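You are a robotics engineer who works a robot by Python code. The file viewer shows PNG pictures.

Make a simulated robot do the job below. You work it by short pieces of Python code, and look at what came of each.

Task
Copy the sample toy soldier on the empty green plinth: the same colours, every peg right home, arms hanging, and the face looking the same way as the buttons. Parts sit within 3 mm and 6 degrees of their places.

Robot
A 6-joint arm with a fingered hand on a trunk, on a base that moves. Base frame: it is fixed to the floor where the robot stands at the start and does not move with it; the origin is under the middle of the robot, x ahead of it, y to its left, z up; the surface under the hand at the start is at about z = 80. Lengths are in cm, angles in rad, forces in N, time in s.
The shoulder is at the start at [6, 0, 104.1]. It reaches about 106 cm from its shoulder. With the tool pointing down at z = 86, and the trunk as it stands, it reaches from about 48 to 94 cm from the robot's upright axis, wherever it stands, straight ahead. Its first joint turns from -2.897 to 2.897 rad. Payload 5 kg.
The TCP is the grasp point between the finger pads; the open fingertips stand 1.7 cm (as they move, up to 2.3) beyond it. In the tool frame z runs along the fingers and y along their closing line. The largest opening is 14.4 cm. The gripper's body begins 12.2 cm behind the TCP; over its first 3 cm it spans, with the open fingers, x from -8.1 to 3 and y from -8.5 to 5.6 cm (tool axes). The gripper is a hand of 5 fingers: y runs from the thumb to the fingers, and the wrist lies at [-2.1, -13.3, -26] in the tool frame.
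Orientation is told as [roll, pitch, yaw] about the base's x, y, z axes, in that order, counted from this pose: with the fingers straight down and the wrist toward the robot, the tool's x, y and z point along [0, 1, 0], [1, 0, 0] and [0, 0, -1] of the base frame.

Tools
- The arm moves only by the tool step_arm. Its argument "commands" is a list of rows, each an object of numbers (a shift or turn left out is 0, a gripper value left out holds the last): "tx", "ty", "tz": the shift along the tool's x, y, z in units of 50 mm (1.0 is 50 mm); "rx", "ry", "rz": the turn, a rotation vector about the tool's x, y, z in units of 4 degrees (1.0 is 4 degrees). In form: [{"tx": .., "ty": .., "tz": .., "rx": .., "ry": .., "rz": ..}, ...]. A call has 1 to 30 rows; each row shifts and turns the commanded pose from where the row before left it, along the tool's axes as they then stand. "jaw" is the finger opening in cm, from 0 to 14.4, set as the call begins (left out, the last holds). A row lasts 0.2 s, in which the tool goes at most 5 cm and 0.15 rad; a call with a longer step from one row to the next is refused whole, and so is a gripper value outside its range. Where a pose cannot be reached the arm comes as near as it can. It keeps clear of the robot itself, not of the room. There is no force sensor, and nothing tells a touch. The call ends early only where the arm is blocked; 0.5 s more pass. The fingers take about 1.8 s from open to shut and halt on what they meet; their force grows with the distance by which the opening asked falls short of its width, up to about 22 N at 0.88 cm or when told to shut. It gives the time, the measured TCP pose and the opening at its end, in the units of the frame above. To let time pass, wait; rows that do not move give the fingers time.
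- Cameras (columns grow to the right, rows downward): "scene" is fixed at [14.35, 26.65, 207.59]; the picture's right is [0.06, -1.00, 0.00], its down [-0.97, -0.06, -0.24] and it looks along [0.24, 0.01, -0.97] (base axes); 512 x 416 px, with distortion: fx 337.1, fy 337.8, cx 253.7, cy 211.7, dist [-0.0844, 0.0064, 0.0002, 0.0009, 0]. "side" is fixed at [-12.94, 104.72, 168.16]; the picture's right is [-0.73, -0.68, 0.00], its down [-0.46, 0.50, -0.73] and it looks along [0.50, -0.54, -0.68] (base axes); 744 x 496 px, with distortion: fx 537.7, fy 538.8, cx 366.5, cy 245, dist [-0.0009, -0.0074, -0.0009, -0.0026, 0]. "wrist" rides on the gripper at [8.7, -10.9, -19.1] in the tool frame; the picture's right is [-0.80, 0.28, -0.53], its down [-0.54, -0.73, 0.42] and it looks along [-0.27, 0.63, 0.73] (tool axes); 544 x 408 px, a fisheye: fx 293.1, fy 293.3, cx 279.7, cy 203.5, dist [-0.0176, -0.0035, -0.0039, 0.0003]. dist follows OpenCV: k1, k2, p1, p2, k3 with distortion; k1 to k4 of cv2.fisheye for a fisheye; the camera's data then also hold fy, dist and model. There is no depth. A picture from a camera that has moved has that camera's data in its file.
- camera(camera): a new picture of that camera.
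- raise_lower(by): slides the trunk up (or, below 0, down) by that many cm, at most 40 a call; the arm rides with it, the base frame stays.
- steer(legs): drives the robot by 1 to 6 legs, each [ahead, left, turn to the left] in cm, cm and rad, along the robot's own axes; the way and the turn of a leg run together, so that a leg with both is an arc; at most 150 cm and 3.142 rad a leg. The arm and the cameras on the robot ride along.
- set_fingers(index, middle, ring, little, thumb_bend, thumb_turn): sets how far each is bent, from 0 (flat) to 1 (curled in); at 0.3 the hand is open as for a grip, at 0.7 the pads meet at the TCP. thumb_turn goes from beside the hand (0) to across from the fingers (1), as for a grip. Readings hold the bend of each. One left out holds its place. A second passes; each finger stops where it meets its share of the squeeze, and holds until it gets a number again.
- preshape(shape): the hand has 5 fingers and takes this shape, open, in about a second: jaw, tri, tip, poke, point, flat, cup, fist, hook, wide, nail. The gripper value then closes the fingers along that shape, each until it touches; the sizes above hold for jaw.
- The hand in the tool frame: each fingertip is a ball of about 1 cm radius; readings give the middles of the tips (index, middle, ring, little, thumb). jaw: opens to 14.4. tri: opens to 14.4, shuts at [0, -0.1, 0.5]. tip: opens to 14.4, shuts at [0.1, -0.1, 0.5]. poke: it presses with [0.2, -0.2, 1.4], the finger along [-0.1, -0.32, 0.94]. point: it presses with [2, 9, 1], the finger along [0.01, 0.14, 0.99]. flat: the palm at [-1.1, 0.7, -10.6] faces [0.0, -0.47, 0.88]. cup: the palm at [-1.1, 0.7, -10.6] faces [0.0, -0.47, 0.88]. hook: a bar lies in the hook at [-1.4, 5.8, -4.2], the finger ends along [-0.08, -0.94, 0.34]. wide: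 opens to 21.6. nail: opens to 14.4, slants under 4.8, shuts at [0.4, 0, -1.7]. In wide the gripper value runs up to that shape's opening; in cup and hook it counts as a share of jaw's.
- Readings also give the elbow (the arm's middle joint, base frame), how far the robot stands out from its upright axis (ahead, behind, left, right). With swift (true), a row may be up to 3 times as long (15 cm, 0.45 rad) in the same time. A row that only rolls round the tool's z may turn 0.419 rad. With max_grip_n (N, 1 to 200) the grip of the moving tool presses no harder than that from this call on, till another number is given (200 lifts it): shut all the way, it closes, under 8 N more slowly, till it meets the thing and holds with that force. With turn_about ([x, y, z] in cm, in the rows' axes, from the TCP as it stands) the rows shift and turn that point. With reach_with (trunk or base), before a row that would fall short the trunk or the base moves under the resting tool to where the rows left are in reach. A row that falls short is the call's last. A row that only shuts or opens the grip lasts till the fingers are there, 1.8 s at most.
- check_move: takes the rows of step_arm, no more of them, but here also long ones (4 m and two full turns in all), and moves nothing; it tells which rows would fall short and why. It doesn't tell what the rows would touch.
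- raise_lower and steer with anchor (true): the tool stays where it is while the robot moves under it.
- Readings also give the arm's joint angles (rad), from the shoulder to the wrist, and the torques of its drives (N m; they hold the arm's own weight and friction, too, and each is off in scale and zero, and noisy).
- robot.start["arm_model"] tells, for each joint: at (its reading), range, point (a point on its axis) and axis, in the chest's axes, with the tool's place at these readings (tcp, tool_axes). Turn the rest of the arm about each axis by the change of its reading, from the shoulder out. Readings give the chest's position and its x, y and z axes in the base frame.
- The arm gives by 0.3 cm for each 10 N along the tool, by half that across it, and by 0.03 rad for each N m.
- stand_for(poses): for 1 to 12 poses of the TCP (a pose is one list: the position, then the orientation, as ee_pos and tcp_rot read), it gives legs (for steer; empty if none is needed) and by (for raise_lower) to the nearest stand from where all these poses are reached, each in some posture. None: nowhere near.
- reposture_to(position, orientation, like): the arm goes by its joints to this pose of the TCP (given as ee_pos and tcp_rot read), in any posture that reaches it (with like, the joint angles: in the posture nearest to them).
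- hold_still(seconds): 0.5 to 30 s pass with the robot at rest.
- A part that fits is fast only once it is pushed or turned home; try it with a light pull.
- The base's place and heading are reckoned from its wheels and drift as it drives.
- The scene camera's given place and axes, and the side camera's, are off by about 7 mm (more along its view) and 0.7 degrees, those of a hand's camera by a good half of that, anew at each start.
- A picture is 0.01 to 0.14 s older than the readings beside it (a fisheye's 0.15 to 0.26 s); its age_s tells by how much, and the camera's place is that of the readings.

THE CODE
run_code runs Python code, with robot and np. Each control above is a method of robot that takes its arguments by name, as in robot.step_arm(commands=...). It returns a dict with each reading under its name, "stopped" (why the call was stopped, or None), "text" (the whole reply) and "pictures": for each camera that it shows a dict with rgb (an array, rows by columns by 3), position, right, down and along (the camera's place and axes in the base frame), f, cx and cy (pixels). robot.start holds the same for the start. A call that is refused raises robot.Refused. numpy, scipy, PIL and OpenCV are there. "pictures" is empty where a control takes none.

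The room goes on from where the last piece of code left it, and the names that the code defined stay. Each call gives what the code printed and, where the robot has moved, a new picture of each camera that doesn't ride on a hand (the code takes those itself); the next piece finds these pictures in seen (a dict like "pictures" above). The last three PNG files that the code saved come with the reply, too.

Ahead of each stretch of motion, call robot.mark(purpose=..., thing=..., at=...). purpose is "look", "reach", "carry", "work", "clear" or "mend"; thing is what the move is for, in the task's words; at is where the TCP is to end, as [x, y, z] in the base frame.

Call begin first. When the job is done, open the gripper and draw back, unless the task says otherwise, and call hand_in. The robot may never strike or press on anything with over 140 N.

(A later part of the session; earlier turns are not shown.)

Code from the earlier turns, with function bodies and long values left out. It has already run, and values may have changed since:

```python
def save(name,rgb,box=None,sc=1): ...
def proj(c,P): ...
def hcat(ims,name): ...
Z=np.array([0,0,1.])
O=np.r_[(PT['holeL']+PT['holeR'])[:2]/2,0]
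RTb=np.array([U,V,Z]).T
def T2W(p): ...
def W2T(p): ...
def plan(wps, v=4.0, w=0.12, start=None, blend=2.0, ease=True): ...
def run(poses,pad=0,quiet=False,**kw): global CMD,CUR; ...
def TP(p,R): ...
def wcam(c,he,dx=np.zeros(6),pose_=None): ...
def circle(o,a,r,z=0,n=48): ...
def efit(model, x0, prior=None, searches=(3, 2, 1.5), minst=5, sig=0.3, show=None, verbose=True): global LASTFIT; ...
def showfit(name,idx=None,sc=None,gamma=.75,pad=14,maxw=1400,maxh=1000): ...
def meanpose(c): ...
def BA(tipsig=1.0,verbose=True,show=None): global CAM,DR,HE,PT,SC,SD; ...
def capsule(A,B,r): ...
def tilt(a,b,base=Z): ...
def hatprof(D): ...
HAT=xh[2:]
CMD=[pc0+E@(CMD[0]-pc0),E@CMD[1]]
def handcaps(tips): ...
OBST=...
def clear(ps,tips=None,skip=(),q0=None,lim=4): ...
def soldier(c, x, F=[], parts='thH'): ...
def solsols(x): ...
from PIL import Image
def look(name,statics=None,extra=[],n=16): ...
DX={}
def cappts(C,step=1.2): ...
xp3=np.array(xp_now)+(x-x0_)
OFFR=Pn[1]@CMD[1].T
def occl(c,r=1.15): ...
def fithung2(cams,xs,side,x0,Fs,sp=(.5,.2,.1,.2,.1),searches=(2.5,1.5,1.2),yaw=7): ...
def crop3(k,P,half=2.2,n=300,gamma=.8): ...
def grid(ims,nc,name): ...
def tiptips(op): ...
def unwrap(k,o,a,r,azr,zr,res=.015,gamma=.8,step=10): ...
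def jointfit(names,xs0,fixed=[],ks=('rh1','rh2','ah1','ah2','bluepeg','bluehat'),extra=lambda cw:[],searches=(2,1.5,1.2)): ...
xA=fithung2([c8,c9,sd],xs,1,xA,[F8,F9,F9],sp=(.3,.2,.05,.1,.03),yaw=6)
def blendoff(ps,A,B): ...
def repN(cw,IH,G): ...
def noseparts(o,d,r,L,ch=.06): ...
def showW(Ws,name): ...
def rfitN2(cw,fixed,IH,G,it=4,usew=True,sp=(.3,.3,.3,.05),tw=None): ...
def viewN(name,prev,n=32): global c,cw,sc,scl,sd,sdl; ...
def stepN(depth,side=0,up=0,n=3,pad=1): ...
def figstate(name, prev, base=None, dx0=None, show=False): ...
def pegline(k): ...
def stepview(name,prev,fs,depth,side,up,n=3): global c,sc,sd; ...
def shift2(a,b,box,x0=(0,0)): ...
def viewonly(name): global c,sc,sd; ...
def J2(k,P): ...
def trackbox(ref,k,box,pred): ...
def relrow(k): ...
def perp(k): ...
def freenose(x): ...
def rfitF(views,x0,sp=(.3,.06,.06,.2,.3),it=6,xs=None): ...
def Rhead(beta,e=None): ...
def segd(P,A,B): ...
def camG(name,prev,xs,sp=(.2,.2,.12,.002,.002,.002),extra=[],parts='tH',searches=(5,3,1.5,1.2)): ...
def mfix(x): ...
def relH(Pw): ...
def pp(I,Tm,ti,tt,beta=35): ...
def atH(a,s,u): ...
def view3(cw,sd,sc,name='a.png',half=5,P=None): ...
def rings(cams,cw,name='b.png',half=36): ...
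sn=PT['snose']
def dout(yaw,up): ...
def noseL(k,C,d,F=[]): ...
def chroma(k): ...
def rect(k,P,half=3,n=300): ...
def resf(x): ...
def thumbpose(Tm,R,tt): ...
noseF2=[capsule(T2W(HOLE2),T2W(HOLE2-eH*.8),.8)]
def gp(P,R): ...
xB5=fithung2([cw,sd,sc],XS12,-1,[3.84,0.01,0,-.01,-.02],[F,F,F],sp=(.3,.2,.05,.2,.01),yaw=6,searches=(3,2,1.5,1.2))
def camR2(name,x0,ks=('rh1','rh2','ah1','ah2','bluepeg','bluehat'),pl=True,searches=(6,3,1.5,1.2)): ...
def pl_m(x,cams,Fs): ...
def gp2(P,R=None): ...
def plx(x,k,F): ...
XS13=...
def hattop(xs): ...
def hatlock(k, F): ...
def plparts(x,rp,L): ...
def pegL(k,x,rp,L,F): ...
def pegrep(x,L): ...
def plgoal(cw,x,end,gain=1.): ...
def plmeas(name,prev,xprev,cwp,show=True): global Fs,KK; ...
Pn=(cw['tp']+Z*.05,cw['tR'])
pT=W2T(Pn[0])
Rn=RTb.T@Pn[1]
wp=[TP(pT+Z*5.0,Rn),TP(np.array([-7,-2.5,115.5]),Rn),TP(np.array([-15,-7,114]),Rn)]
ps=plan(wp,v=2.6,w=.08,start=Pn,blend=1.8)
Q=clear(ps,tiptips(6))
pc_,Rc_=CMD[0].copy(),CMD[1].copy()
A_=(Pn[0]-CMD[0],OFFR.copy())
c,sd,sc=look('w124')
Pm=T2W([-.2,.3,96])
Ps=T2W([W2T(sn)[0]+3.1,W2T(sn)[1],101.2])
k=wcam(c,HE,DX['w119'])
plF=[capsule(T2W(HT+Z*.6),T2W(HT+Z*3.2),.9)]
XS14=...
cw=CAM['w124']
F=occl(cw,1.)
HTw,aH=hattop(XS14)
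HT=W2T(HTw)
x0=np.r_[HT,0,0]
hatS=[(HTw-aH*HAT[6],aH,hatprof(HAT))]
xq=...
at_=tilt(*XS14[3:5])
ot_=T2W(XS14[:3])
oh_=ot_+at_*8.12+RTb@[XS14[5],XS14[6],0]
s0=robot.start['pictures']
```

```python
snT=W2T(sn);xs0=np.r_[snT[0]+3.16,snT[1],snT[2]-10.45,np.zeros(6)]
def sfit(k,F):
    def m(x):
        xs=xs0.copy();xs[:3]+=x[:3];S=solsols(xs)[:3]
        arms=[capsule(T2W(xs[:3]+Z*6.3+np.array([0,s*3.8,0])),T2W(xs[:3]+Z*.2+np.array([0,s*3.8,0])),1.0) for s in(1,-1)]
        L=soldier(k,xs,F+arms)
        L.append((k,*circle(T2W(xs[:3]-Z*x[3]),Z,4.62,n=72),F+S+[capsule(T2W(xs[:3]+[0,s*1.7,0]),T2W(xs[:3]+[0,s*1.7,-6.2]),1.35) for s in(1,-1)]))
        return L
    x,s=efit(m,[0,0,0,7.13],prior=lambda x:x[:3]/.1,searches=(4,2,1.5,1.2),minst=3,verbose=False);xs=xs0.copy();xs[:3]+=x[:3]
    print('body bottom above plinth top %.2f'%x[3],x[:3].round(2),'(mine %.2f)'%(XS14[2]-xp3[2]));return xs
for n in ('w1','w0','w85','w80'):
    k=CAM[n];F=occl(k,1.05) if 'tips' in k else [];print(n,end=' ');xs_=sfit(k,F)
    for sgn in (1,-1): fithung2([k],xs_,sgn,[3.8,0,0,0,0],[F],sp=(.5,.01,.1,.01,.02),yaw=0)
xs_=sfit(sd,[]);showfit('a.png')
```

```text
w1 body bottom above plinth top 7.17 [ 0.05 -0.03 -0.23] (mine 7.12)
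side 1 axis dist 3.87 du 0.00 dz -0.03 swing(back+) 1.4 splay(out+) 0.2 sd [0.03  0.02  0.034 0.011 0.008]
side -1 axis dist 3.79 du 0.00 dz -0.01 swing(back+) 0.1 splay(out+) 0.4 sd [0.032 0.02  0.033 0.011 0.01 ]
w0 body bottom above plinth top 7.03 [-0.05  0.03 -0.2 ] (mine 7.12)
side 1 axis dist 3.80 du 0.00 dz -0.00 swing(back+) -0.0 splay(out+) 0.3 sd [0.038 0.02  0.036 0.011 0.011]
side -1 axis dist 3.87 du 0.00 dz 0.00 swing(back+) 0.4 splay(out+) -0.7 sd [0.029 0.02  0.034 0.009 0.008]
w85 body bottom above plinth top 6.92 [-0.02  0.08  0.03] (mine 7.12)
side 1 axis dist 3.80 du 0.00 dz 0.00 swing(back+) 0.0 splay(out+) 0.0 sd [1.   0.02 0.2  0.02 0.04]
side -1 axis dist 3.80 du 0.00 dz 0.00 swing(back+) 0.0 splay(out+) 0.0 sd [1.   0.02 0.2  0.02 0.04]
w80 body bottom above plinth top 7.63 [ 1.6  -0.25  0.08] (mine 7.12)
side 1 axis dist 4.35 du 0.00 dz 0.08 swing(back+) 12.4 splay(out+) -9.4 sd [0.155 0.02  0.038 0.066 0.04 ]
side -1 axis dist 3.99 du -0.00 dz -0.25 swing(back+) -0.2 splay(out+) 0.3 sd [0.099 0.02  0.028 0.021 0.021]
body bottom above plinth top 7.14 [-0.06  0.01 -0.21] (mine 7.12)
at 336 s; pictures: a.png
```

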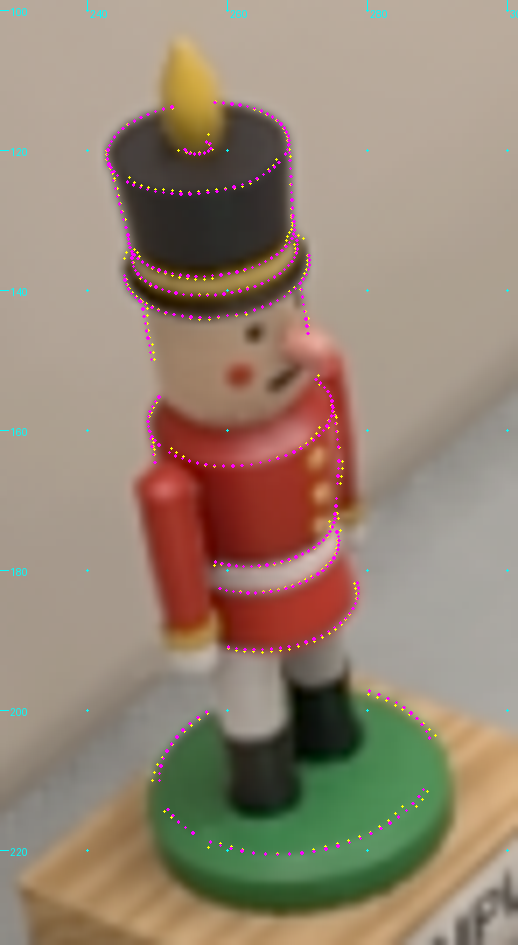

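Request:
hand_in()

```text
Handed in.
```

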